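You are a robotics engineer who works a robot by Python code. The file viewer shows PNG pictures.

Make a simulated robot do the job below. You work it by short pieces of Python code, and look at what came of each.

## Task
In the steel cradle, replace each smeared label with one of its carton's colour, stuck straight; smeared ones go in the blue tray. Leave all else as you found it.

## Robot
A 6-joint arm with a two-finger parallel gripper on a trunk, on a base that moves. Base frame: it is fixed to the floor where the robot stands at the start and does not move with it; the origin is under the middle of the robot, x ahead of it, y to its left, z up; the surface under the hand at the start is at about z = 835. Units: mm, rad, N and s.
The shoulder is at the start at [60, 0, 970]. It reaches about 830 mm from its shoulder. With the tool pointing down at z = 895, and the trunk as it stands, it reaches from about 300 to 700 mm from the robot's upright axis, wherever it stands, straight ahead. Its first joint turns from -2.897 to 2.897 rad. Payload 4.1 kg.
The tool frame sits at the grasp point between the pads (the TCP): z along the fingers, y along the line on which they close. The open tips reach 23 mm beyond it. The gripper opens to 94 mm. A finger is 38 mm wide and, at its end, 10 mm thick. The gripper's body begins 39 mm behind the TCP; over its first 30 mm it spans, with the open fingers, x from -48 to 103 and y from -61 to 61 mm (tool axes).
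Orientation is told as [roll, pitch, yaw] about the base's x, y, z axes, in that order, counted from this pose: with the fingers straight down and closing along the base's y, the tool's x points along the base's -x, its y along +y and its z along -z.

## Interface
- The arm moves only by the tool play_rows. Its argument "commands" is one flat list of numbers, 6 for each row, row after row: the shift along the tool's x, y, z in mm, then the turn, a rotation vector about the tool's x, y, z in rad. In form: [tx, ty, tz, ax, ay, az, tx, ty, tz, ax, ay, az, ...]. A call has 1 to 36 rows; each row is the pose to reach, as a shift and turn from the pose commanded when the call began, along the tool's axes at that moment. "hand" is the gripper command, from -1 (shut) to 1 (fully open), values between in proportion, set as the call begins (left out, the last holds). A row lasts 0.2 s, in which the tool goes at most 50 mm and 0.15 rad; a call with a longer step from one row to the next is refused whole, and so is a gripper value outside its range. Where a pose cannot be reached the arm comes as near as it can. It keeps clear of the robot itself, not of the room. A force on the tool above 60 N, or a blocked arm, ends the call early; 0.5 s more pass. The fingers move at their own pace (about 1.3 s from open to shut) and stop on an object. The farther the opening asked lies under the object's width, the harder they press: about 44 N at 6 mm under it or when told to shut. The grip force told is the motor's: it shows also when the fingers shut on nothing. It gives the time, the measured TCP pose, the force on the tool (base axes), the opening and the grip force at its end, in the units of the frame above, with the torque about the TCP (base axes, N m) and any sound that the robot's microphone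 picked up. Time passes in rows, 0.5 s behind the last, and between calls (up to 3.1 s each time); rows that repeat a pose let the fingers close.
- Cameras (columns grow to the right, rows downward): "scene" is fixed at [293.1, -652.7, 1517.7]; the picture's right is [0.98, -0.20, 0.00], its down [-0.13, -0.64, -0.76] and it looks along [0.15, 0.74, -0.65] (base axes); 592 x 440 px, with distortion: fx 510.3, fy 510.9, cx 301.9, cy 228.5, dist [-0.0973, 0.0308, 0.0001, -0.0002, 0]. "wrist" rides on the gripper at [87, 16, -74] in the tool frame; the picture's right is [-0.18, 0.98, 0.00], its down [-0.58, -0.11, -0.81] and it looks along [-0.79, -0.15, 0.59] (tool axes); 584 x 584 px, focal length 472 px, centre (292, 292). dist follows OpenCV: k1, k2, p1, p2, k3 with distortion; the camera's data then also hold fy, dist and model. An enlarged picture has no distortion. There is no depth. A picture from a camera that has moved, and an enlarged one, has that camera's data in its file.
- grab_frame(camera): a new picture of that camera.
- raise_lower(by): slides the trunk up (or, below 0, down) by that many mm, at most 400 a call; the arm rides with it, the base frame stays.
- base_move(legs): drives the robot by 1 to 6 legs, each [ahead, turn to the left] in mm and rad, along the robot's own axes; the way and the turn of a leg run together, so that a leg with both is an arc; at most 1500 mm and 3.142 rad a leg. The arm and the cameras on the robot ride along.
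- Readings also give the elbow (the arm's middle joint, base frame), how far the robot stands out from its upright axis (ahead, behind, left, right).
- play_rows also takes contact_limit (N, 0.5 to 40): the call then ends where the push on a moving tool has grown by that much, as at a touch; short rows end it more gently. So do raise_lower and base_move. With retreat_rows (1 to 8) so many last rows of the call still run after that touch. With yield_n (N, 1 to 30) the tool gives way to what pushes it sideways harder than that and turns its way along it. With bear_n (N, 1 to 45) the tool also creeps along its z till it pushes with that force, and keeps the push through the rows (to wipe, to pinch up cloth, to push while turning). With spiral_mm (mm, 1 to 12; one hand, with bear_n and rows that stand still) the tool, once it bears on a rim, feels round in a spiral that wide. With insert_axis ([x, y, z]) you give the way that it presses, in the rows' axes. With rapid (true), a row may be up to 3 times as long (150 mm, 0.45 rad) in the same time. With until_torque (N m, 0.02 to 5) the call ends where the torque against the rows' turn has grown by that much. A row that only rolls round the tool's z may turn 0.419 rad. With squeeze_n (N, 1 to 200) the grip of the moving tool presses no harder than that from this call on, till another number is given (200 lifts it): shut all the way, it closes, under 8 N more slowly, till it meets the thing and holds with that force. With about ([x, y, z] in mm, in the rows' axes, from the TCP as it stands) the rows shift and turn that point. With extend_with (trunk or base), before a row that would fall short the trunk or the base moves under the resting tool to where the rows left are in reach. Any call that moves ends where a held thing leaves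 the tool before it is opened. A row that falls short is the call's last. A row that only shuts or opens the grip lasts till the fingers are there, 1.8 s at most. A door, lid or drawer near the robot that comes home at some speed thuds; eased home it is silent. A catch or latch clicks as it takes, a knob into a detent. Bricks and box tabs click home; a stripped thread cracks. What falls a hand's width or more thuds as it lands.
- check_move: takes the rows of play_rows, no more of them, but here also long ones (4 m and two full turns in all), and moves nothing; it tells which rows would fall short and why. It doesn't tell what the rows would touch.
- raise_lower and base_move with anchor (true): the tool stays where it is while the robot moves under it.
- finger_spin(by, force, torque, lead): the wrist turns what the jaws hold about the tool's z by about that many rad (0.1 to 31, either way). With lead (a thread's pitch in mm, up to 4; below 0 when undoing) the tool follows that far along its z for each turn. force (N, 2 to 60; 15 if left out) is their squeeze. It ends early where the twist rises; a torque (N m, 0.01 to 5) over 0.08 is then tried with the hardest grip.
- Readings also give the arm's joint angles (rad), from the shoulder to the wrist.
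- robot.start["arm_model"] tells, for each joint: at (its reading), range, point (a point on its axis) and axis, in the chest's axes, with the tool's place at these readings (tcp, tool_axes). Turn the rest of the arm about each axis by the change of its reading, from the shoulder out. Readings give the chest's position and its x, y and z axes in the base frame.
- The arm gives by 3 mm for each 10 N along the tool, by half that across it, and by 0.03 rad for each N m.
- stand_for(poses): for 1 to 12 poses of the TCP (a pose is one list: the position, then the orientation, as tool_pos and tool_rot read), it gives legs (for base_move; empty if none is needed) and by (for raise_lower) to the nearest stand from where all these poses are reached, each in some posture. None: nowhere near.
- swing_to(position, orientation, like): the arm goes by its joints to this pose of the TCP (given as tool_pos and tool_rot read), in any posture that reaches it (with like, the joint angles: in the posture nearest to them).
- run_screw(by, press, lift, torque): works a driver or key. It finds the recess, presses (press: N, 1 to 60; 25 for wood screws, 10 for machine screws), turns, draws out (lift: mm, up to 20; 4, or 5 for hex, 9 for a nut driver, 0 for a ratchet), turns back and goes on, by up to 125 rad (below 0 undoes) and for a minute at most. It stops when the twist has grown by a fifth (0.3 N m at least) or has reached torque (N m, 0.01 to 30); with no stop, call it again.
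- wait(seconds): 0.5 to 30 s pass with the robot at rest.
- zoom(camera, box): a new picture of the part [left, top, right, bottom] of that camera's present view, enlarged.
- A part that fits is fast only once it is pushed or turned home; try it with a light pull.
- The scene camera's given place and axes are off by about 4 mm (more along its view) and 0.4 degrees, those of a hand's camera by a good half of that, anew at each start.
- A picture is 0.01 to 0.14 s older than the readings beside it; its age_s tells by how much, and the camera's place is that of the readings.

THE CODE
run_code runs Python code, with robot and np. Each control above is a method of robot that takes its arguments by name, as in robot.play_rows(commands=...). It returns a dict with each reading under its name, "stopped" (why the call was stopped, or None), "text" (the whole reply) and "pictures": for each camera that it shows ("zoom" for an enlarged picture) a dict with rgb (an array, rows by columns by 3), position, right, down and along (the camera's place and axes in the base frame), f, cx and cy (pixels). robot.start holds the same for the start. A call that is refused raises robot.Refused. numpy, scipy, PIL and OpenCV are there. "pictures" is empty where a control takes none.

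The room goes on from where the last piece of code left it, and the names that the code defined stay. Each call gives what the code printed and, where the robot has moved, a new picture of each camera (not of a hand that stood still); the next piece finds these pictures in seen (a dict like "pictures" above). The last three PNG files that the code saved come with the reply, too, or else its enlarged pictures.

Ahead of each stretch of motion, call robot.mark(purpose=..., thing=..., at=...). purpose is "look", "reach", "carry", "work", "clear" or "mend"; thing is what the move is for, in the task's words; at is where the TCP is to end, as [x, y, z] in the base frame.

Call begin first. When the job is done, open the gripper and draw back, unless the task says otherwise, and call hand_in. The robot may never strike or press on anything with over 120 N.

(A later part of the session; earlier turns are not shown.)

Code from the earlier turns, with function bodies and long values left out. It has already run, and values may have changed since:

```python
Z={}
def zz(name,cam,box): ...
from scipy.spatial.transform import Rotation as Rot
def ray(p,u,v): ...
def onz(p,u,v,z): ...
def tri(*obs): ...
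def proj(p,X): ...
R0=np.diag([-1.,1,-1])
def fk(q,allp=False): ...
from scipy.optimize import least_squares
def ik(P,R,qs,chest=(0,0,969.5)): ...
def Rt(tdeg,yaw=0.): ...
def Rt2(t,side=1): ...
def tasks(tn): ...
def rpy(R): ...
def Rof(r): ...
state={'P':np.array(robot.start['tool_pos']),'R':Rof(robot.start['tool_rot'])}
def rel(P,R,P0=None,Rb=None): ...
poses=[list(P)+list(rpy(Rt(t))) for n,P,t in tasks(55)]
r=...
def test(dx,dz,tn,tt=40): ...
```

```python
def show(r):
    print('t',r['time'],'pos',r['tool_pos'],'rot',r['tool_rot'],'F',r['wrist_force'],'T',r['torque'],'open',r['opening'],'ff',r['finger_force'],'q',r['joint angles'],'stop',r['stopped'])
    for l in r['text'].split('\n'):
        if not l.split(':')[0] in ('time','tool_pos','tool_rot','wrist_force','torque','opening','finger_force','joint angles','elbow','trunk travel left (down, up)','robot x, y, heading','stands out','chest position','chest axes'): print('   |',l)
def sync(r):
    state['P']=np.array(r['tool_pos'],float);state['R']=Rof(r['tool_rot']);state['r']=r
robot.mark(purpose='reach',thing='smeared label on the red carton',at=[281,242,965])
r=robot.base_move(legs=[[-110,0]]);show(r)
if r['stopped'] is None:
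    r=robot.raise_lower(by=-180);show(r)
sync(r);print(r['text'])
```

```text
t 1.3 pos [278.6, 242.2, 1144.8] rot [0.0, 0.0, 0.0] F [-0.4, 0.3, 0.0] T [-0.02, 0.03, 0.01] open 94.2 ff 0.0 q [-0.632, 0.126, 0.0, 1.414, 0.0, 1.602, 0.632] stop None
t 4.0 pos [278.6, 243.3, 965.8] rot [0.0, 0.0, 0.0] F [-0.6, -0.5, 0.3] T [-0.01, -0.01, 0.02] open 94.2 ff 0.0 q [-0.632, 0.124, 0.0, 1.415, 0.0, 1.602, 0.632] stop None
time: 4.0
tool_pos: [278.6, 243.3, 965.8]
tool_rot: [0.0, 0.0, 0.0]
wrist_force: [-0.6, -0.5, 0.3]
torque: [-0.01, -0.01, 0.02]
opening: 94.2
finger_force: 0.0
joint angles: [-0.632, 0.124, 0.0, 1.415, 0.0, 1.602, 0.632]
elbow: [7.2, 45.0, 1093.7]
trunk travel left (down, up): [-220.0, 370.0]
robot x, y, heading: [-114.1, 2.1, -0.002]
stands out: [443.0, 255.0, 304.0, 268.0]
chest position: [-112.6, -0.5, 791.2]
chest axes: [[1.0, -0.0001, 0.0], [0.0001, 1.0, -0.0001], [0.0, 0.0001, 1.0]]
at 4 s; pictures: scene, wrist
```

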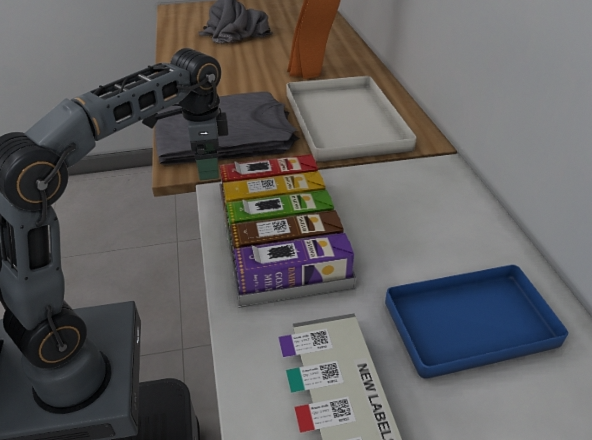

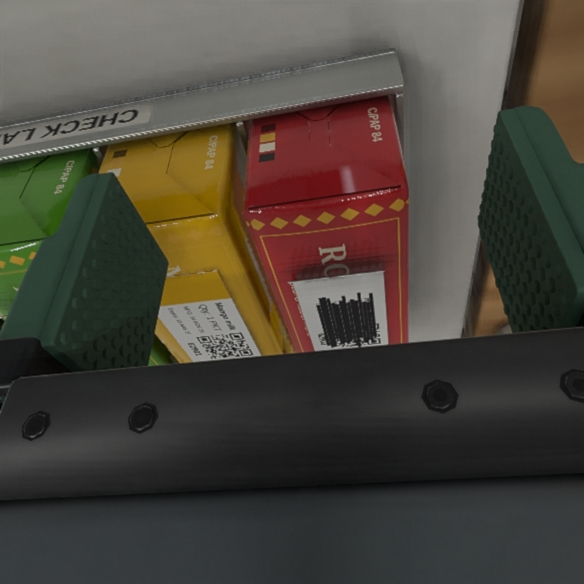

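```python
zz('w1_red','wrist',[235,180,425,370])
zz('w1_yel','wrist',[140,230,290,380])
zz('s1_grip','scene',[165,105,285,195])
```

```text
at 4 s; pictures: 044_zoom.png, 045_zoom.png, 046_zoom.png
```

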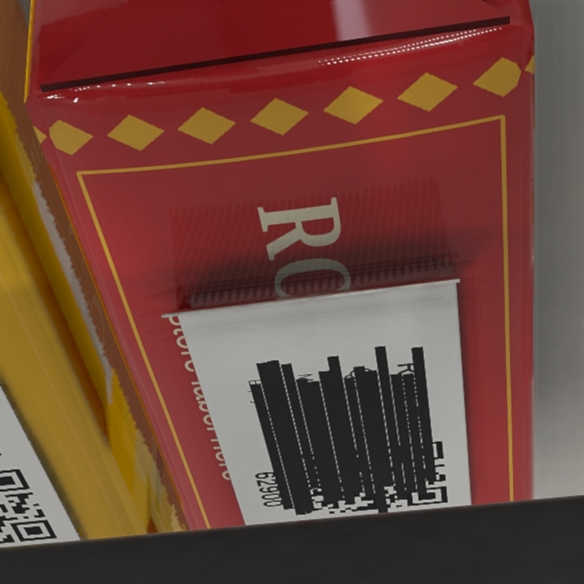

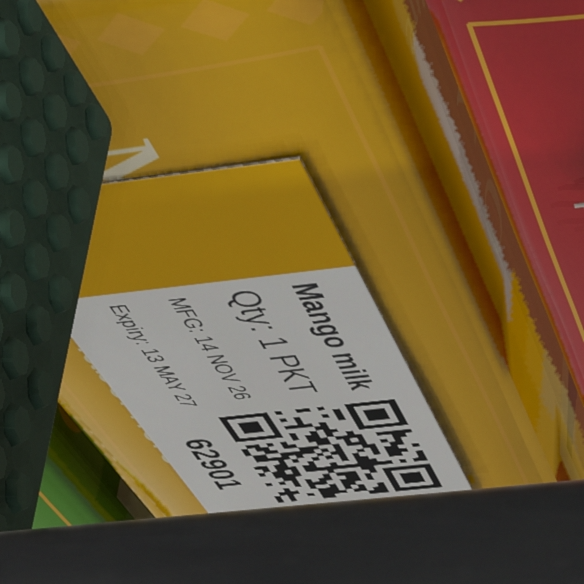

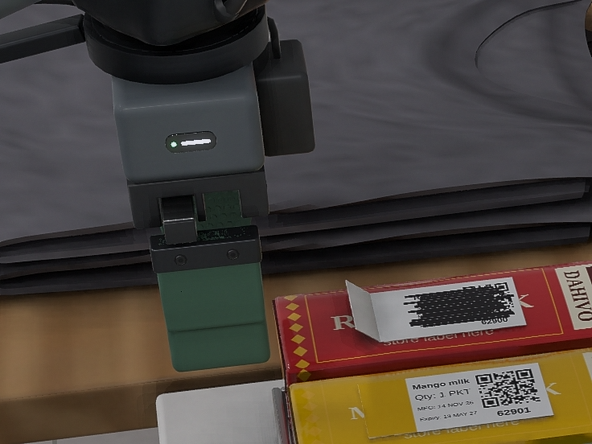

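```python
W=Z['w1_red'];S=Z['s_red']
print('tab far',tri((W,459,280),(S,64,110)),'tab near',tri((W,163,315),(S,77,175)))
print('hinge near',tri((W,178,320),(S,111,193)),'far',tri((W,456,284),(S,96,127)))
print('frame',tri((W,504,116),(S,15,131)),tri((W,78,173),(S,24,221)))
W=Z['w1_yel']
print('yel',tri((W,299,157),(S,81,251)),tri((W,356,266),(S,145,243)))
print([onz(Z['w1_red'],*q,912.5) for q in [(504,116),(78,173),(510,500),(207,528)]])
# fingertip in scene
P=state['P']
for dx in (-19,19):
    print(proj(Z['s1_grip'],P+[dx,-57,-21]))
```

```text
tab far (array([336.66, 266.01, 924.18]), [1.41, 1.41]) tab near (array([336.93, 228.03, 924.22]), [1.36, 1.36])
hinge near (array([347.29, 227.79, 916.71]), [1.91, 1.91]) far (array([346.53, 266.  , 916.73]), [1.75, 1.75])
frame (array([320.42, 273.34, 913.07]), [1.04, 1.04]) (array([318.89, 220.62, 914.29]), [1.45, 1.45])
yel (array([334.35, 198.45, 915.85]), [1.18, 1.18]) (array([354.27, 198.76, 916.05]), [1.36, 1.36])
[array([322.36, 273.94, 912.5 ]), array([322.66, 220.41, 912.5 ]), array([417.18, 274.56, 912.5 ]), array([417.31, 221.1 , 912.5 ])]
[170.67 362.24]
[266.1 351.3]
at 4 s; pictures: none, as the robot has not moved
```

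```python
from scipy.spatial.transform import Slerp
from scipy.interpolate import PchipInterpolator
TIP=23.
def tp(tip,t,yaw=0.):
    R=Rt(t,yaw);return np.array(tip,float)-TIP*R[:,2],R
def tipnow(r=None):
    r=r or state['r'];return np.array(r['tool_pos'])+TIP*Rof(r['tool_rot'])[:,2]
def hand_of(w): return float(np.clip(2*w/94.2-1,-1,1))
def path(wps,step=35.,astep=0.13,ease=True,nmin=1):
    Ps=[state['P']]+[np.array(w[0],float) for w in wps];Rs=[state['R']]+[w[1] for w in wps]
    c=[0.]
    for i in range(len(wps)):
        c.append(c[-1]+max(np.linalg.norm(Ps[i+1]-Ps[i])/step,Rot.from_matrix(Rs[i].T@Rs[i+1]).magnitude()/astep,1e-3))
    c=np.array(c);fP=PchipInterpolator(c,np.array(Ps)) if len(c)>2 else (lambda s:Ps[0]+(Ps[1]-Ps[0])*s/c[-1])
    sl=Slerp(c,Rot.from_matrix(Rs))
    n=max(nmin,int(np.ceil(c[-1]))+(2 if ease and c[-1]>1.5 else 0))
    while True:
        w=np.ones(n)
        if ease and n>=4: w[0]=w[-1]=0.35;w[1]=w[-2]=0.75
        s=np.minimum(np.cumsum(w)/w.sum()*c[-1],c[-1])
        out=[(np.array(fP(x)),sl(x).as_matrix()) for x in s]
        a=[(Ps[0],Rs[0])]+out
        if all(np.linalg.norm(a[i+1][0]-a[i][0])<49 and Rot.from_matrix(a[i][1].T@a[i+1][1]).magnitude()<0.148 for i in range(n)): return out
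        n+=1
def cmds(rows): return [float(v) for P,R in rows for v in rel(P,R)]
def play(rows,w=None,quiet=False,**kw):
    if w is not None: kw['hand']=hand_of(w)
    r=robot.play_rows(commands=cmds(rows),**kw)
    state['r']=r
    if r['stopped'] is None and not any(k in kw for k in('bear_n','yield_n')):
        state['P'],state['R']=np.array(rows[-1][0]),rows[-1][1]
    else: sync(r)
    if not quiet:
        show(r);print('   tip',tipnow(),'dev',np.array(r['tool_pos'])-state['P'],np.degrees(Rot.from_matrix(Rof(r['tool_rot'])@state['R'].T).as_rotvec()))
    return r
def chk(rows):
    t=robot.check_move(commands=cmds(rows))['text'];print(len(rows),'rows:',t[:200]);return 'every row' in t
goal=tp((335,247.5,941),20)
robot.mark(purpose='reach',thing='tab of the smeared label on the red carton',at=list(map(float,goal[0])))
rows=path([goal])
if chk(rows): r=play(rows,w=18)
```

```text
15 rows: every row is in reach
t 7.5 pos [327.4, 246.3, 961.2] rot [0.348, -0.002, -1.569] F [0.3, 0.3, -0.7] T [-0.01, -0.02, -0.02] open 18.4 ff 0.1 q [-0.658, 0.098, 0.0, 1.491, -0.22, 1.281, 2.26] stop None
   | joints allow a turn about the tool's z of: [0.698, -5.236]
   tip [335.24 246.27 939.58] dev [ 0.27 -1.2  -1.41] [-0.11  0.06  0.1 ]
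at 7 s; pictures: scene, wrist
```

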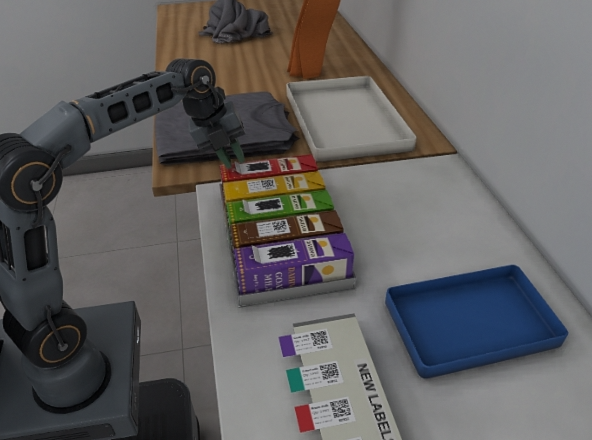

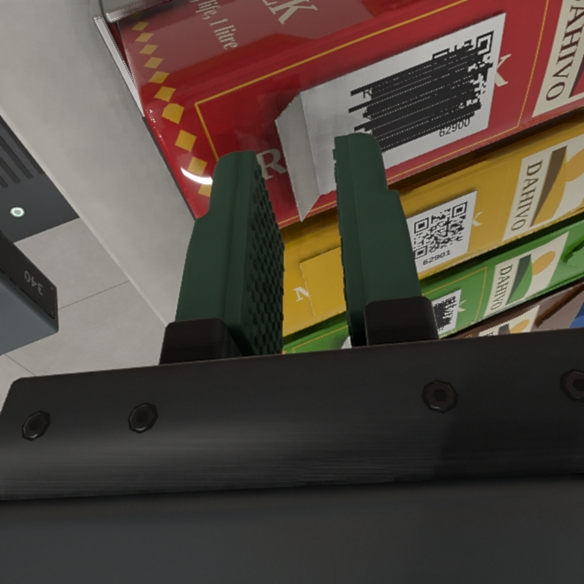

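```python
zz('w2_tab','wrist',[200,70,380,250])
zz('w2_all','wrist',[180,0,540,360])
zz('s2','scene',[200,120,300,195])
```

```text
at 7 s; pictures: 050_zoom.png, 051_zoom.png, 052_zoom.png
```

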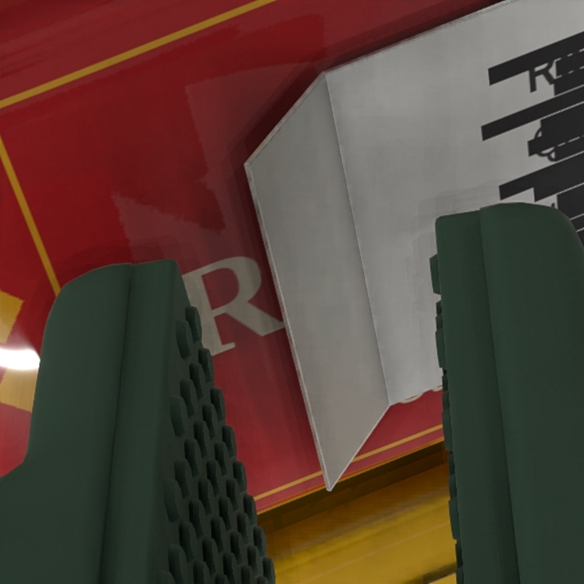

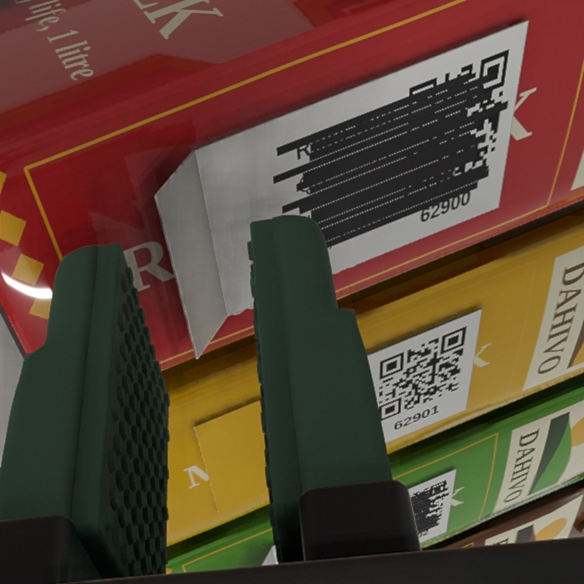

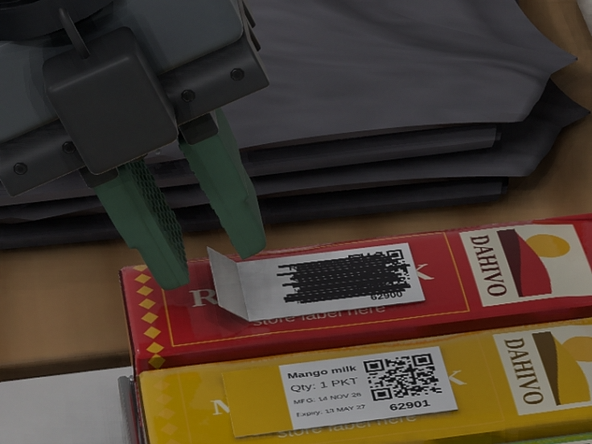

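```python
POSE={}
def setpose(names,P,rp):
    for n in names: POSE[n]=(np.array(P,float),Rof(rp))
setpose(['w0_a','w0_b'],[391.1,242.2,1145.1],[0,0,0])
setpose(['w1_red','w1_yel'],[278.6,243.3,965.8],[0,0,0])
setpose(['w2_tab','w2_all','s2'],state['r']['tool_pos'],state['r']['tool_rot'])
def zz(name,cam,box):
    z=robot.zoom(camera=cam,box=box); Z[name]=z['pictures']['zoom']; setpose([name],z.get('tool_pos',state['r']['tool_pos']),z.get('tool_rot',state['r']['tool_rot'])); return Z[name]
CAL=np.zeros(12)
def cam(name,c=None):
    c=CAL if c is None else c
    p=dict(Z[name]);M=np.c_[p['right'],p['down'],p['along']]
    d=c[:6] if name[0]=='w' else c[6:]
    p['position']=np.array(p['position'])+M@d[:3];M=M@Rot.from_rotvec(np.radians(d[3:])).as_matrix()
    p['right'],p['down'],p['along']=M.T
    return p
OBS={
'rtf':[('s_red',64,110),('w1_red',459,280),('w2_tab',244.5,165)],
'rtn':[('s_red',77,175),('w1_red',163,315),('w2_tab',329,491)],
'rhf':[('s_red',96,127),('w2_tab',325,72)],
'rhn':[('s_red',111,193),('w2_tab',390,405)],
'ref':[('s_red',289,106),('w2_all',527,20)],
'ren':[('s_red',307,170),('w2_all',498,207)],
'rframe':[('s_red',10,132),('w1_red',504,116),('w2_all',25,168)],
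'ysf':[('s_red',81,251),('w1_yel',299,157),('w2_all',195,425)],
'ymf':[('s_red',145,243),('w1_yel',356,266)],
'yef':[('s_red',324,222),('w2_all',481,309)],
'yen':[('s_red',345,292),('w2_all',467,411)],
'yl1':[('s_red',383,207),('w0_a',236,45),('w2_all',554,257)],
'yl2':[('s_red',411,298),('w0_a',53,83),('w2_all',524,389)],
'yl3':[('s_red',549,286),('w0_a',111,232)],
'yl4':[('s_red',516,196),('w0_a',277,202)],
'rl2':[('s_red',375,175),('w0_a',308,29)],
'rl3':[('s_red',502,164),('w0_a',342,189)],
'rl4':[('s_red',472,85),('w0_a',518,155)],
'gl1':[('s_green',424,71),('w0_b',351,99)],
'gl2':[('s_green',457,171),('w0_b',180,134)],
'gen':[('s_green',385,165),('w0_b',152,57)],
'gef':[('s_green',360,86),('w0_b',292,26)],
}
OBS['rframe']=OBS['rframe'][1:]
FING=[('s2',(-18.5,-9.5,22.7),189,282),('s2',(-18.5,9.5,22.7),243,259),('w2_tab',(18.5,-9.8,22.7),177,260),('w2_tab',(18.5,9.8,22.7),436,216)]
def raydist(p,u,v,X):
    o,d=ray(p,u,v);e=X-o;e=e-d*(e@d);return np.array([e@p['right'],e@p['down']])
def T(*obs,c=None): return tri(*[(cam(n,c),u,v) for n,u,v in obs])
def bundle(verbose=True):
    global CAL
    def f(c):
        C={n:cam(n,c) for n in set([o[0] for ob in OBS.values() for o in ob]+[x[0] for x in FING])}
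        res=list(c/np.array([1.5]*3+[.2]*3+[3,3,5]+[.3]*3))
        for k,ob in OBS.items():
            X,_=tri(*[(C[n],u,v) for n,u,v in ob])
            for n,u,v in ob: res+=list(raydist(C[n],u,v,X)/0.4)
        for n,x,u,v in FING:
            res+=list(raydist(C[n],u,v,POSE[n][0]+POSE[n][1]@np.array(x))/0.8)
        return np.array(res)
    s=least_squares(f,CAL,loss='soft_l1',diff_step=None);CAL=s.x;print('CAL',CAL,'fing',s.fun[-2*len(FING):]*0.8)
    if verbose:
        for k,ob in OBS.items(): print(k,*T(*ob))
bundle()
```

```text
CAL [-3.08 -0.98 -1.53 -0.03 -0.28 -0.05 -0.56  0.09 -6.79  0.05 -0.04 -0.07] fing [ 1.74 -0.85  0.2  -0.24  0.98 -1.31  0.43 -0.99]
rtf [333.37 262.99 926.82] [0.24, 0.2, 0.07]
rtn [333.65 225.1  927.02] [0.15, 0.43, 0.39]
rhf [343.39 263.42 918.95] [0.1, 0.1]
rhn [343.82 224.93 918.92] [0.06, 0.06]
ref [406.79 263.83 918.58] [0.08, 0.08]
ren [406.85 225.57 918.88] [0.18, 0.18]
rframe [315.33 269.87 917.02] [0.07, 0.07]
ysf [331.08 195.87 918.51] [0.23, 0.3, 0.24]
ymf [351.14 196.25 918.42] [0.13, 0.13]
yef [407.35 196.04 918.7 ] [0.12, 0.12]
yen [407.73 157.52 919.32] [0.01, 0.01]
yl1 [427.1  202.2  917.36] [0.19, 0.06, 0.24]
yl2 [427.58 153.7  917.11] [0.23, 0.14, 0.37]
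yl3 [470.32 153.38 915.41] [0.06, 0.06]
yl4 [470.09 202.29 915.77] [0.01, 0.01]
rl2 [427.44 220.6  917.1 ] [0.44, 0.44]
rl3 [469.48 220.86 915.87] [0.18, 0.18]
rl4 [469.16 269.38 915.32] [0.23, 0.23]
gl1 [428.02 135.03 916.93] [0.04, 0.04]
gl2 [428.5   86.25 916.58] [0.21, 0.21]
gen [408.5   91.07 918.36] [0.05, 0.05]
gef [407.88 129.19 918.81] [0.31, 0.31]
at 7 s; pictures: none, as the robot has not moved
```

```python
setpose(['w_fl','w_fr','s_grip'],[391.1,242.2,1145.1],[0,0,0])
setpose(['s1_grip'],[278.6,243.3,965.8],[0,0,0])
def intool(name,u,v,axis,val,c=None):
    o,d=ray(cam(name,c),u,v);P,R=POSE[name];o=R.T@(o-P);d=R.T@d
    return o+d*(val-o[axis])/d[axis]
for c in (np.zeros(12),CAL):
    print('---')
    for n,u,v,x in [('w_fl',274,55,19),('w_fl',410,272,-19),('w_fr',376,52,19),('w_fr',326,325,-19),('w2_tab',177,260,19),('w2_tab',436,216,19),('w2_tab',133,264,19),('w2_tab',481,208,19)]:
        print(n,intool(n,u,v,0,x,c))
    for n,u,v in [('s_grip',238,406),('s_grip',334,398),('s1_grip',173,372),('s1_grip',271,362)]:
        print(n,intool(n,u,v,1,-55.5,c))
    for n,u,v in [('s2',189,282),('s2',243,259)]:
        print(n,intool(n,u,v,0,-19,c))
```

```text
---
w_fl [ 19.   -43.17  18.49]
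w_fl [-19.   -44.59  21.09]
w_fr [19.   48.57 18.45]
w_fr [-19.    49.43  20.71]
w2_tab [19.   -6.45 16.8 ]
w2_tab [19.   12.64 17.15]
w2_tab [19.   -9.81 17.15]
w2_tab [19.   15.87 17.25]
s_grip [ 17.57 -55.5   25.35]
s_grip [-21.69 -55.5   25.62]
s1_grip [ 18.78 -55.5   26.74]
s1_grip [-20.39 -55.5   27.37]
s2 [-19.   -10.    25.28]
s2 [-19.    10.55  25.39]
---
w_fl [ 19.   -48.65  21.74]
w_fl [-19.   -49.45  23.13]
w_fr [19.   46.43 21.59]
w_fr [-19.    46.77  22.79]
w2_tab [ 19.   -10.51  19.99]
w2_tab [19.    9.28 20.34]
w2_tab [ 19.   -14.    20.36]
w2_tab [19.   12.62 20.44]
s_grip [ 19.6  -55.5   22.39]
s_grip [-19.86 -55.5   22.61]
s1_grip [ 21.32 -55.5   24.81]
s1_grip [-18.05 -55.5   25.39]
s2 [-19.   -11.38  22.47]
s2 [-19.     9.29  22.55]
at 7 s; pictures: none, as the robot has not moved
```

```python
FING=[('s2',-1,-1,18.4,189,282),('s2',-1,1,18.4,243,259),('w2_tab',1,-1,18.4,177,260),('w2_tab',1,1,18.4,436,216),
('w_fl',1,-1,94.2,274,55),('w_fl',-1,-1,94.2,410,272),('w_fr',1,1,94.2,376,52),('w_fr',-1,1,94.2,326,325)]
FP=np.array([18.3,0.6,22.5])
def bundle(verbose=True):
    global CAL,FP
    def f(x):
        c=x[:12];fp=x[12:]
        C={n:cam(n,c) for n in set([o[0] for ob in OBS.values() for o in ob]+[x[0] for x in FING])}
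        res=list(c/np.array([2.]*3+[.25]*3+[3,3,5]+[.3]*3))+list((fp-[18.3,0.6,22.5])/[0.7,0.6,0.4])
        for k,ob in OBS.items():
            X,_=tri(*[(C[n],u,v) for n,u,v in ob])
            for n,u,v in ob: res+=list(raydist(C[n],u,v,X)/0.4)
        for n,sx,sy,w,u,v in FING:
            res+=list(raydist(C[n],u,v,POSE[n][0]+POSE[n][1]@np.array([sx*fp[0],sy*(w/2+fp[1]),fp[2]]))/(0.3 if n[0]=='w' else 0.6))
        return np.array(res)
    s=least_squares(f,np.r_[CAL,FP],loss='soft_l1');CAL=s.x[:12];FP=s.x[12:];print('CAL',CAL,FP,'fing',s.fun[-2*len(FING):]*0.3)
    if verbose:
        for k,ob in OBS.items(): print(k,*T(*ob))
bundle()
```

```text
CAL [-1.88 -1.57 -3.03 -0.38 -0.45 -0.11 -0.8   0.09 -8.23  0.09 -0.   -0.03] [18.42  0.98 22.12] fing [ 0.25 -0.11  0.08 -0.08 -0.09 -0.61 -0.03 -0.41  0.57  0.21  0.56 -0.05
  0.22  0.32  0.32 -0.1 ]
rtf [333.89 263.63 927.35] [0.26, 0.43, 0.29]
rtn [334.1  225.49 927.67] [0.19, 0.68, 0.62]
rhf [343.96 263.83 919.64] [0.14, 0.14]
rhn [344.32 225.12 919.7 ] [0.04, 0.04]
ref [407.41 264.17 919.29] [0.09, 0.09]
ren [407.43 225.76 919.64] [0.2, 0.2]
rframe [315.72 270.49 917.39] [0.24, 0.24]
ysf [331.44 196.06 919.25] [0.32, 0.54, 0.45]
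ymf [351.61 196.52 919.08] [0.15, 0.15]
yef [407.88 196.07 919.53] [0.1, 0.1]
yen [408.2  157.34 920.25] [0.0, 0.0]
yl1 [427.63 202.23 918.16] [0.22, 0.06, 0.22]
yl2 [428.04 153.55 918.02] [0.22, 0.17, 0.37]
yl3 [470.87 153.14 916.38] [0.01, 0.01]
yl4 [470.69 202.18 916.68] [0.02, 0.02]
rl2 [427.97 220.65 917.91] [0.49, 0.49]
rl3 [470.08 220.8  916.77] [0.2, 0.2]
rl4 [469.79 269.4  916.19] [0.22, 0.22]
gl1 [428.47 134.85 917.81] [0.03, 0.03]
gl2 [428.88  85.9  917.55] [0.22, 0.22]
gen [408.85  90.8  919.26] [0.01, 0.01]
gef [408.28 129.05 919.66] [0.26, 0.26]
at 7 s; pictures: none, as the robot has not moved
```

```python
sync(state['r'])
def tippath(pts,t,yaw=0.): return [tp(p,t,yaw) for p in pts]
def lin(a,b,n): return [np.array(a,float)+(np.array(b,float)-np.array(a,float))*(i+1)/n for i in range(n)]
a=tipnow();b=np.array([340.2,244.6,927.]);c=np.array([342.2,244.6,921.5])
robot.mark(purpose='reach',thing='tab of the smeared label on the red carton',at=list(map(float,tp(c,20)[0])))
rows=tippath(lin(a,b,3)+lin(b,c,6),20)
r=play(rows,contact_limit=2.5)
zz('w3_tab','wrist',[200,70,380,250]);zz('s3','scene',[210,130,290,190])
```

```text
t 9.1 pos [332.3, 243.9, 947.3] rot [0.348, -0.005, -1.568] F [0.5, -0.8, 0.7] T [0.01, -0.01, 0.03] open 18.4 ff 0.1 q [-0.646, 0.103, 0.0, 1.525, -0.22, 1.237, 2.257] stop stopped in row 6: the force on the tool changed by as much as was asked; the commanded pose now lies on the row's line, as far along as the tool got
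   | joints allow a turn about the tool's z of: [0.698, -5.236]
   | stopped in row 6: the force on the tool changed by as much as was asked; the commanded pose now lies on the row's line, as far along as the tool got
   tip [340.14 243.81 925.68] dev [0. 0. 0.] [0. 0. 0.]
at 9 s; pictures: scene, wrist, 054_zoom.png, 055_zoom.png
```

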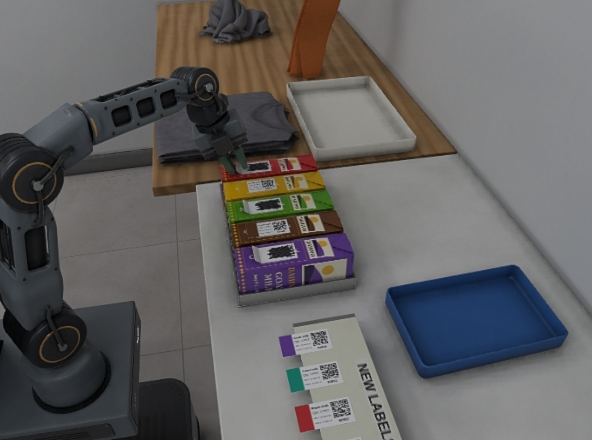

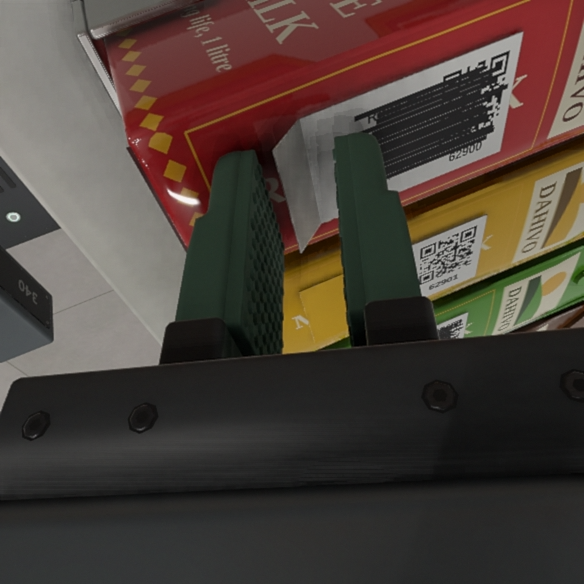

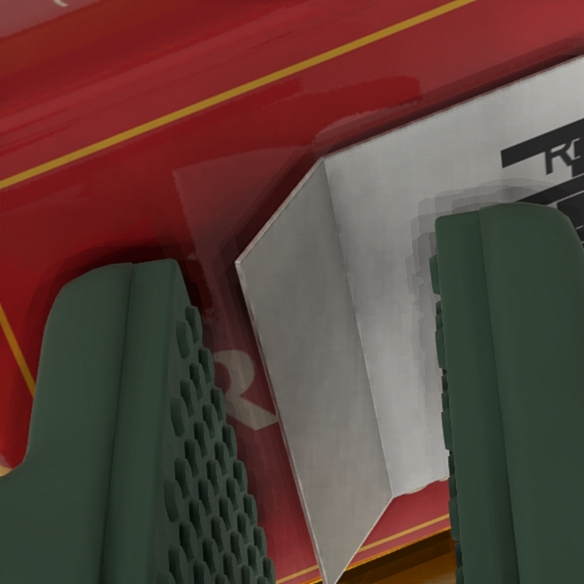

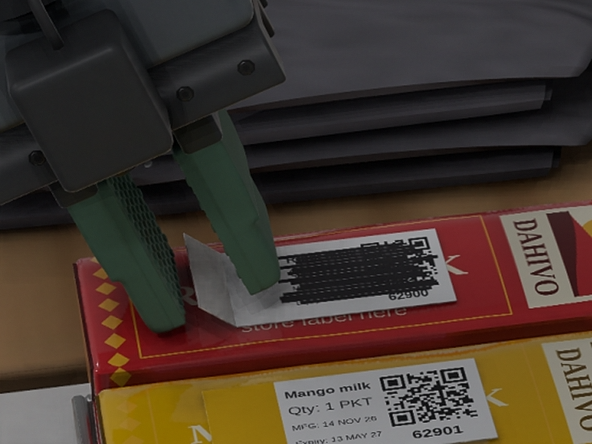

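```python
a=tipnow();b=a+[2.5,0.5,-2.2]
robot.mark(purpose='work',thing='pinch the tab of the smeared label on the red carton',at=list(map(float,tp(b,20)[0])))
r=play(tippath([a+[0.8,0.2,0]]+lin(a+[0.8,0.2,0],b,2),20),w=4.5)
r=play([(state['P'],state['R'])],w=0)
zz('w4_tab','wrist',[200,70,380,250]);zz('s4','scene',[210,130,290,190])
```

```text
t 10.2 pos [334.6, 244.0, 947.5] rot [0.348, 0.005, -1.576] F [0.5, -0.9, -0.2] T [-0.04, 0.04, -0.02] open 4.6 ff 0.0 q [-0.641, 0.106, 0.0, 1.527, -0.215, 1.229, 2.26] stop None
   | joints allow a turn about the tool's z of: [0.698, -5.236]
   tip [342.44 244.07 925.88] dev [-0.18 -0.31  2.41] [ 0.29  0.06 -0.3 ]
t 10.7 pos [336.4, 244.1, 952.8] rot [0.372, 0.01, -1.575] F [5.6, -0.5, 12.2] T [-0.05, -0.53, 0.01] open 0.3 ff 42.5 q [-0.641, 0.101, 0.0, 1.52, -0.225, 1.223, 2.264] stop None
   | mean force: [2.73, 0.31, 5.1]
   | joints allow a turn about the tool's z of: [0.698, -5.236]
   tip [344.76 244.28 931.37] dev [ 1.62 -0.21  7.71] [ 0.57 -1.32 -0.25]
at 11 s; pictures: scene, wrist, 059_zoom.png, 060_zoom.png
```

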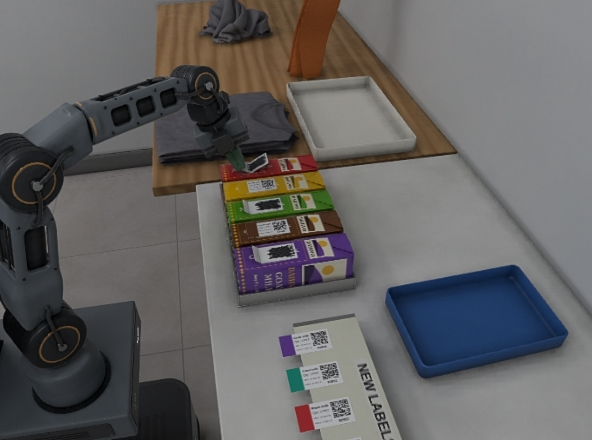

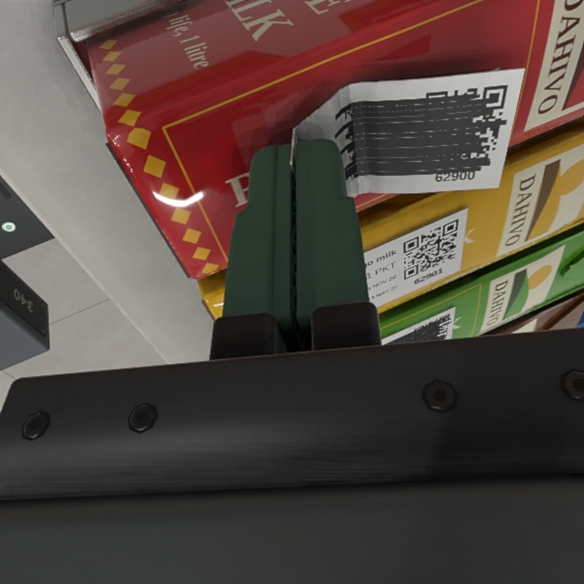

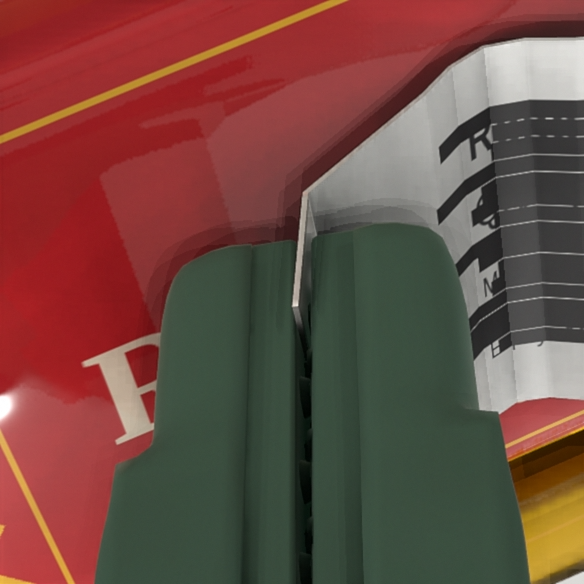

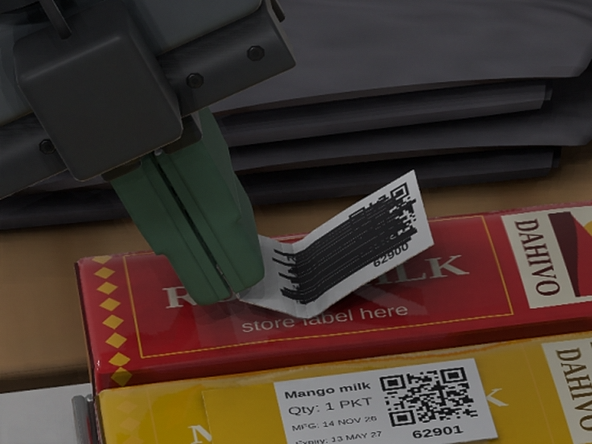

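```python
r=robot.wait(seconds=0.5);show(r);state['r']=r;print(tipnow())
zz('w5_all','wrist',[220,20,560,360]);zz('s5','scene',[210,130,290,190])
```

```text
t 11.2 pos [336.2, 244.1, 952.8] rot [0.373, 0.009, -1.575] F [5.8, -0.8, 12.4] T [-0.04, -0.57, 0.03] open 0.3 ff 43.1 q [-0.642, 0.099, 0.0, 1.522, -0.23, 1.22, 2.267] stop None
   | mean force: [5.7, -0.43, 12.77]
[344.58 244.26 931.38]
at 11 s; pictures: scene, wrist, 063_zoom.png, 064_zoom.png
```

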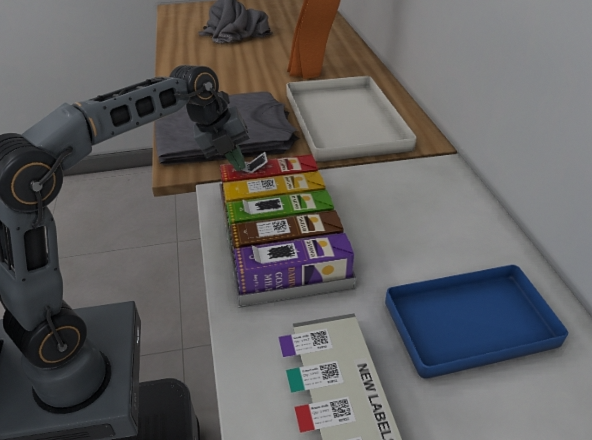

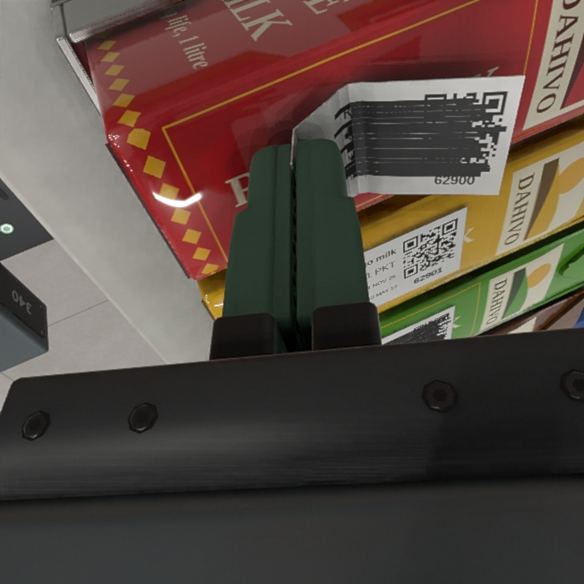

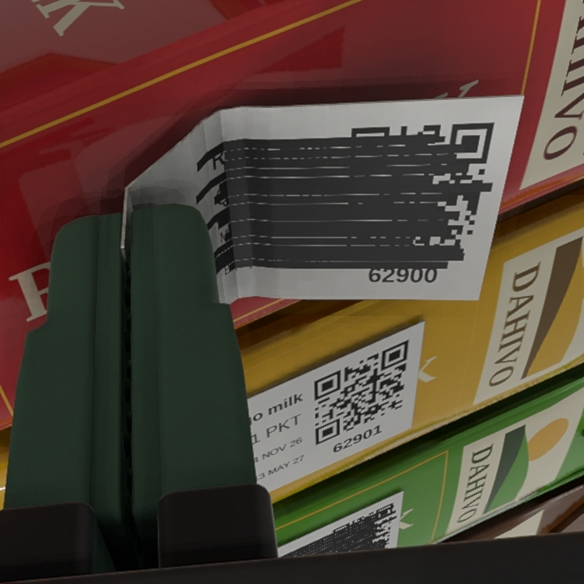

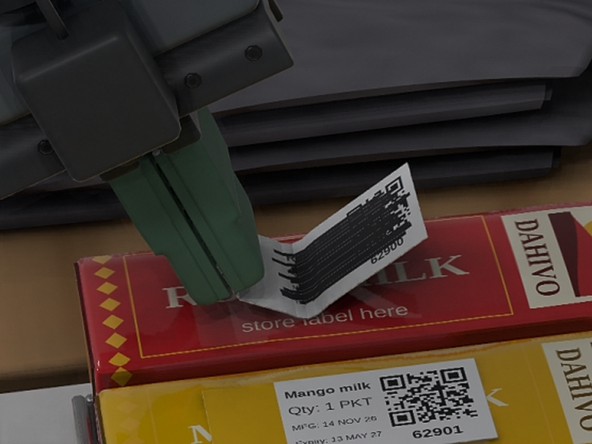

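```python
print('end far',T(('w5_all',523,96),('s5',407,163)),'end near',T(('w5_all',484,300),('s5',427,236)))
for q in [(124,252),(127,186),(200,124),(218,111),(236,107),(300,103),(523,96)]:
    o,d=ray(cam('w5_all'),*q);print('far edge',q,o+d*(263.9-o[1])/d[1])
for q in [(239,298),(293,316),(305,317),(317,312),(427,236)]:
    o,d=ray(cam('s5'),*q);print('near edge',q,o+d*(225.4-o[1])/d[1])
zz('w5_b','wrist',[280,60,400,210]);zz('s5b','scene',[232,148,278,182])
```

```text
end far (array([400.9 , 264.1 , 943.46]), [1.33, 1.33]) end near (array([401.23, 225.77, 943.2 ]), [1.69, 1.69])
far edge (124, 252) [342.81 263.9  941.58]
far edge (127, 186) [348.51 263.9  927.93]
far edge (200, 124) [363.67 263.9  920.3 ]
far edge (218, 111) [367.37 263.9  918.88]
far edge (236, 107) [370.04 263.9  919.72]
far edge (300, 103) [378.1  263.9  925.11]
far edge (523, 96) [402.57 263.9  943.53]
near edge (239, 298) [345.8  225.4  928.76]
near edge (293, 316) [360.52 225.4  920.65]
near edge (305, 317) [363.88 225.4  919.85]
near edge (317, 312) [367.38 225.4  921.08]
near edge (427, 236) [399.81 225.4  942.37]
at 11 s; pictures: 066_zoom.png, 067_zoom.png
```

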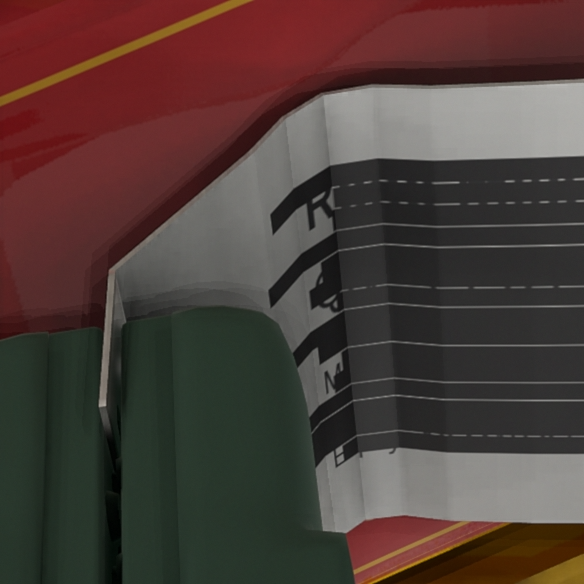

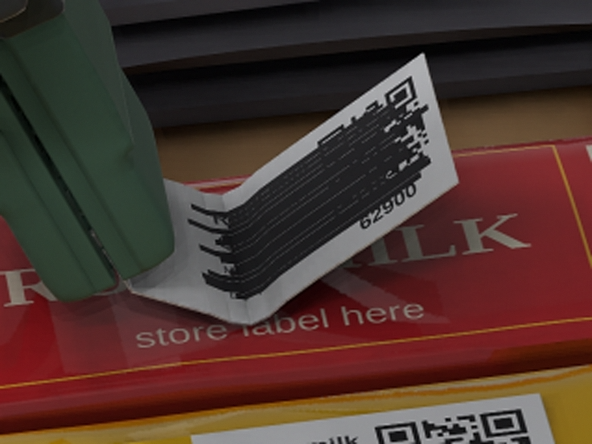

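```python
a=state['P']+TIP*state['R'][:,2];print(a)
b=a+[8,0,22];c=a+[30,0,62]
robot.mark(purpose='work',thing='peel the smeared label off the red carton',at=list(map(float,tp(c,20)[0])))
r=play(tippath(lin(a,b,4)+lin(b,c,5),20),contact_limit=25)
zz('s6','scene',[210,105,310,180])
```

```text
[342.64 244.31 923.48]
t 14.4 pos [363.8, 244.9, 1007.3] rot [0.35, 0.006, -1.578] F [-0.4, -0.1, -0.2] T [0.03, 0.0, -0.01] open 0.3 ff 41.5 q [-0.6, 0.225, 0.0, 1.192, -0.192, 1.435, 2.176] stop None
   | joints allow a turn about the tool's z of: [0.698, -5.061]
   tip [371.69 244.97 985.69] dev [-0.98  0.59  0.21] [ 0.34 -0.05 -0.41]
at 14 s; pictures: scene, wrist, 069_zoom.png
```

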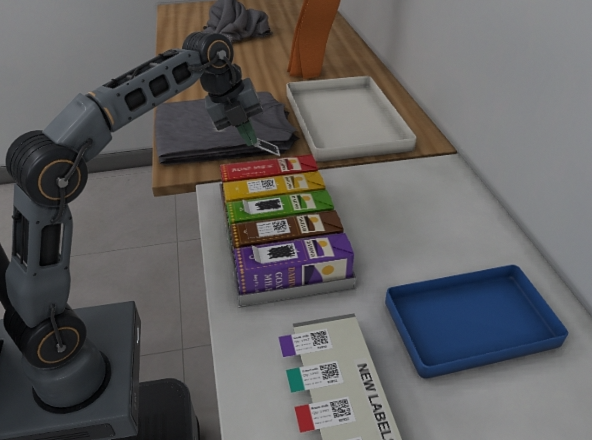

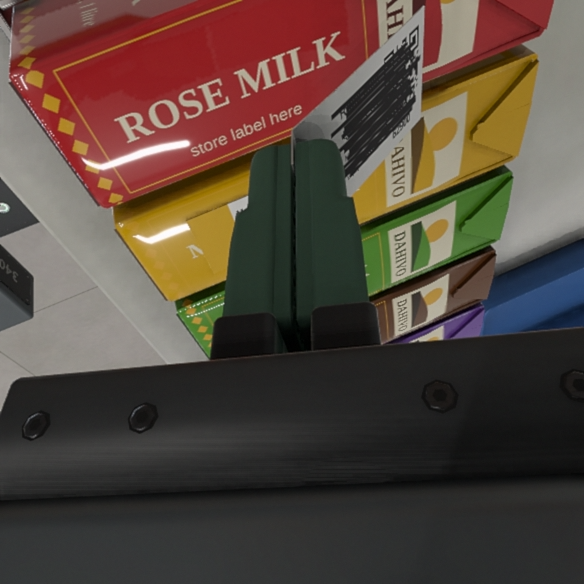

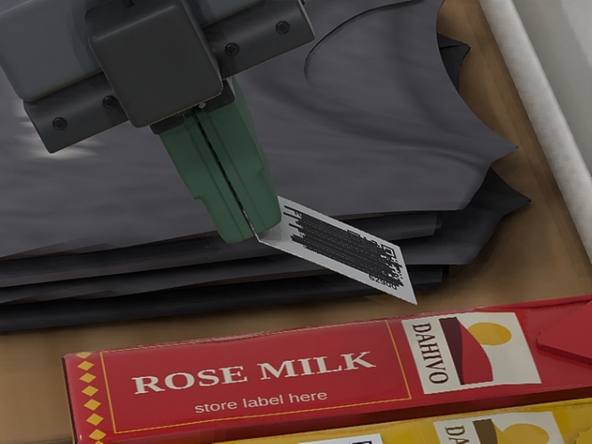

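```python
sync(state['r'])
zz('w6_red','wrist',[0,0,400,400])
C=cam('s_tray')
print('tray rim',[onz(C,*q,863) for q in [(30,115),(137,331),(542,247),(385,51)]], 'base',onz(C,130,360,835),onz(C,520,282,835))
goal=tp((630,-135,864),35)
robot.mark(purpose='carry',thing='smeared label from the red carton to the blue tray',at=list(map(float,goal[0])))
rows=path([tp((500,90,985),26),tp((615,-110,925),33),goal],step=42)
if chk(rows): r=play(rows)
zz('s7','scene',[375,200,585,400])
```

```text
tray rim [array([557.91, -92.3 , 863.  ]), array([ 563.8 , -260.67,  863.  ]), array([ 821.56, -254.13,  863.  ]), array([815.5 , -84.39, 863.  ])] base [ 564.04 -261.24  835.  ] [ 815.38 -257.64  835.  ]
15 rows: every row is in reach
t 17.8 pos [618.1, -138.1, 884.4] rot [0.608, -0.003, -1.568] F [-0.7, -1.7, -0.8] T [-0.01, -0.02, -0.01] open 0.3 ff 41.8 q [0.236, 0.81, 0.0, 0.723, 0.155, 1.019, 1.29] stop None
   | joints allow a turn about the tool's z of: [1.571, -4.189]
   tip [ 631.24 -138.12  865.52] dev [ 1.29 -3.1   1.56] [-0.17  0.16  0.16]
at 18 s; pictures: scene, wrist, 071_zoom.png, 074_zoom.png
```

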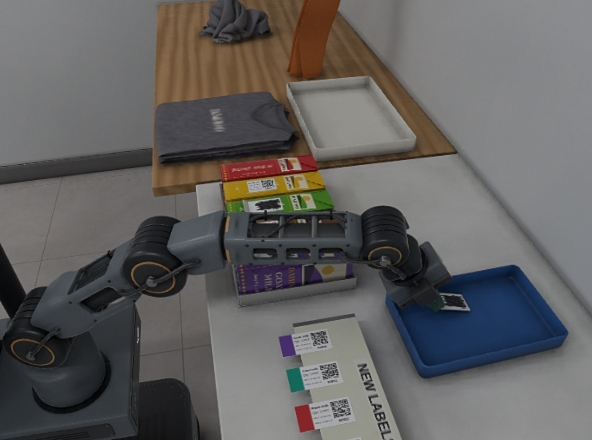

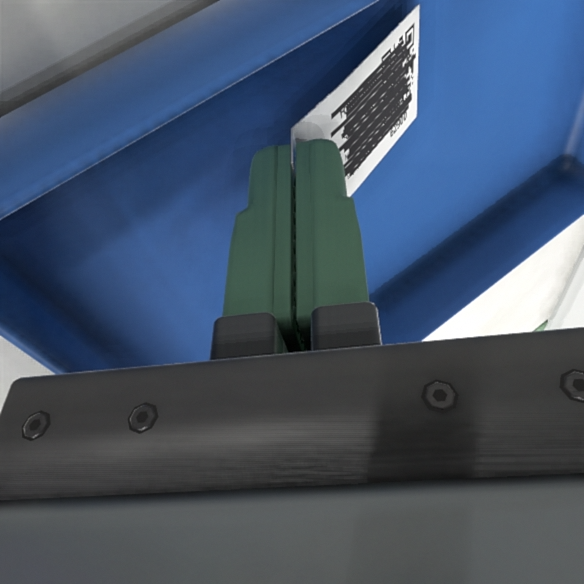

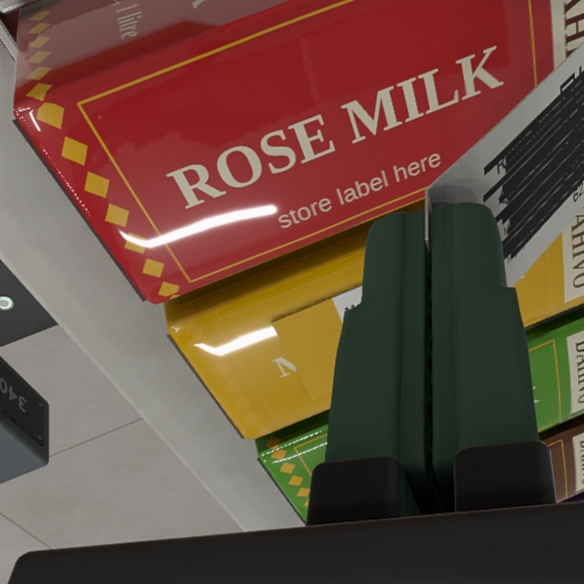

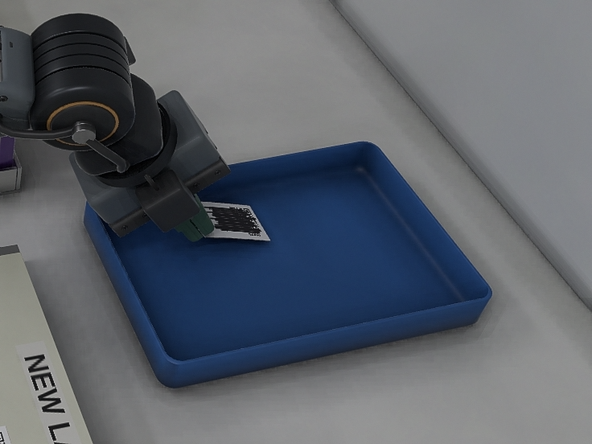

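```python
def blend(g=0.4):
    r=state['r'];state['P']=state['P']+g*(np.array(r['tool_pos'])-state['P'])
    state['R']=Rot.from_rotvec(g*Rot.from_matrix(Rof(r['tool_rot'])@state['R'].T).as_rotvec()).as_matrix()@state['R']
blend(0.8)
r=play([tp((631,-138,857),35)],quiet=True)
goal=tp((612,-145,895),37)
robot.mark(purpose='clear',thing='smeared label in the blue tray',at=list(map(float,goal[0])))
r=play([tp((631,-138,857),35)]*2+[tp((627,-138,863),35),tp((620,-140,877),36),goal],w=20)
zz('s8','scene',[375,200,585,400])
```

```text
t 20.5 pos [597.3, -143.6, 913.0] rot [0.652, 0.005, -1.567] F [0.8, 0.8, -0.4] T [0.02, -0.01, 0.0] open 20.0 ff 0.1 q [0.26, 0.691, 0.0, 0.853, 0.199, 0.974, 1.25] stop None
   | joints allow a turn about the tool's z of: [1.745, -4.189]
   tip [ 611.26 -143.46  894.72] dev [-0.86  1.4  -0.37] [ 0.29 -0.36  0.22]
at 20 s; pictures: scene, wrist, 078_zoom.png
```

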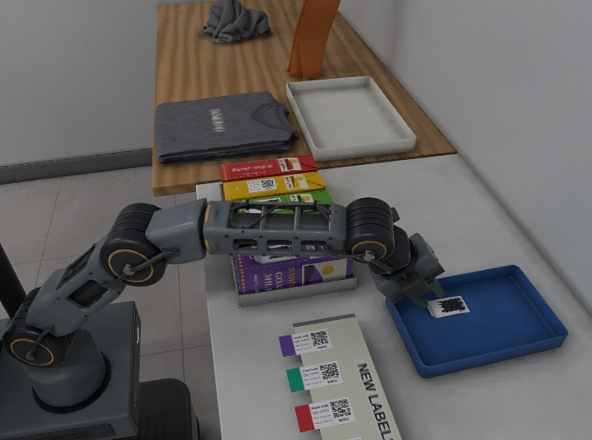

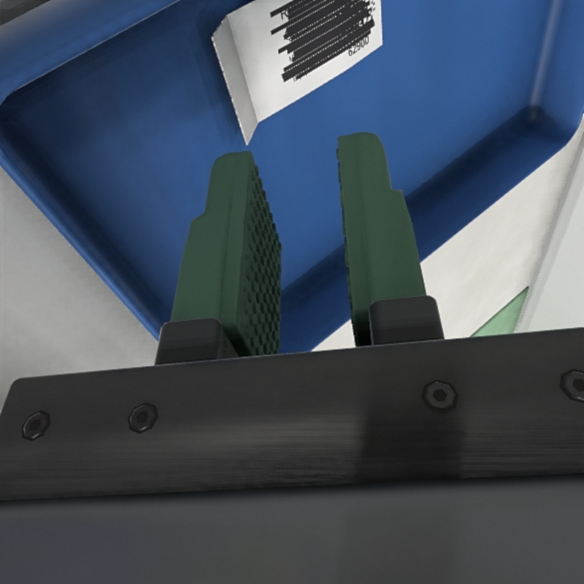

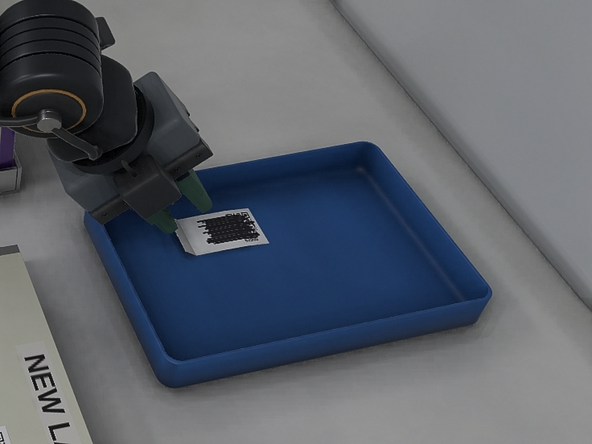

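```python
BOX={'table':((245,-900,0),(900,330,836)),'plate':((352,-650,836),(485,-148,892)),'cartons':((296,-58,836),(515,282,929)),'tray':((555,-264,836),(825,-82,866))}
def boxpts(lo,hi,n=5):
    g=np.stack(np.meshgrid(*[np.linspace(lo[i],hi[i],n) for i in range(3)]),-1).reshape(-1,3);return g
def dbox(X,b):
    lo,hi=np.array(b[0]),np.array(b[1]);d=np.maximum(np.maximum(lo-X,X-hi),0);return np.linalg.norm(d,axis=1).min()
def clear(rows,w=20):
    parts={'fing':boxpts((-19,-w/2-15,-39),(19,w/2+15,23)),'body':boxpts((-48,-58,-100),(40,58,-39)),'cam':boxpts((40,-15,-110),(112,45,-50)),'wrist':boxpts((-48,-48,-230),(48,48,-100))}
    q=np.array(state['r']['joint angles']);ch=np.array(state['r']['chest position']);best={};Q=[]
    for i,(P,R) in enumerate(rows):
        q,e=ik(P,R,q,ch);Q.append(q);pts=fk(q,True)[2]
        S={k:(P+v@R.T,0) for k,v in parts.items()}
        S['fore']=(np.linspace(pts[3],pts[5],8)+ch,55);S['upper']=(np.linspace(pts[1],pts[3],8)+ch,60)
        for k,(X,rad) in S.items():
            for bn,b in BOX.items():
                d=dbox(X,b)-rad
                if d<best.get((k,bn),(25,))[0]: best[(k,bn)]=(round(float(d),1),i)
    Q=np.array(Q);print('near:',best);print('q end',Q[-1],'max step',np.abs(np.diff(Q,axis=0)).max(0) if len(Q)>1 else '','q6 min',Q[:,5].min().round(2),'q7 max',Q[:,6].max().round(2))
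blend(0.4)
C=cam('s_nr')
for zl in (886,889,892):
    b=[onz(C,*q,zl) for q in [(93,225),(129.5,393),(488.5,319),(437.5,156.5)]];print(zl,b,[round(float(np.linalg.norm(b[i]-b[(i+1)%4])),1) for i in range(4)])
goal=tp((338,-318,906),75)
rows=path([tp((545,-195,940),44),tp((400,-295,945),62),goal],step=42)
clear(rows);chk(rows)
```

```text
886 [array([ 354.49, -297.76,  886.  ]), array([ 354.74, -336.45,  886.  ]), array([ 432.17, -335.64,  886.  ]), array([ 431.84, -296.83,  886.  ])] [38.7, 77.4, 38.8, 77.4]
889 [array([ 354.19, -299.46,  889.  ]), array([ 354.44, -337.96,  889.  ]), array([ 431.51, -337.16,  889.  ]), array([ 431.18, -298.53,  889.  ])] [38.5, 77.1, 38.6, 77.0]
892 [array([ 353.89, -301.16,  892.  ]), array([ 354.14, -339.48,  892.  ]), array([ 430.84, -338.69,  892.  ]), array([ 430.51, -300.24,  892.  ])] [38.3, 76.7, 38.4, 76.6]
near: {('fing', 'tray'): (22.1, 0), ('fing', 'plate'): (11.1, 9)}
q end [ 1.01  0.09  0.    2.01  1.62  0.96 -0.48] max step [0.1  0.1  0.   0.16 0.23 0.08 0.27] q6 min 0.71 q7 max 1.23
11 rows: every row is in reach
at 20 s; pictures: scene, wrist
```

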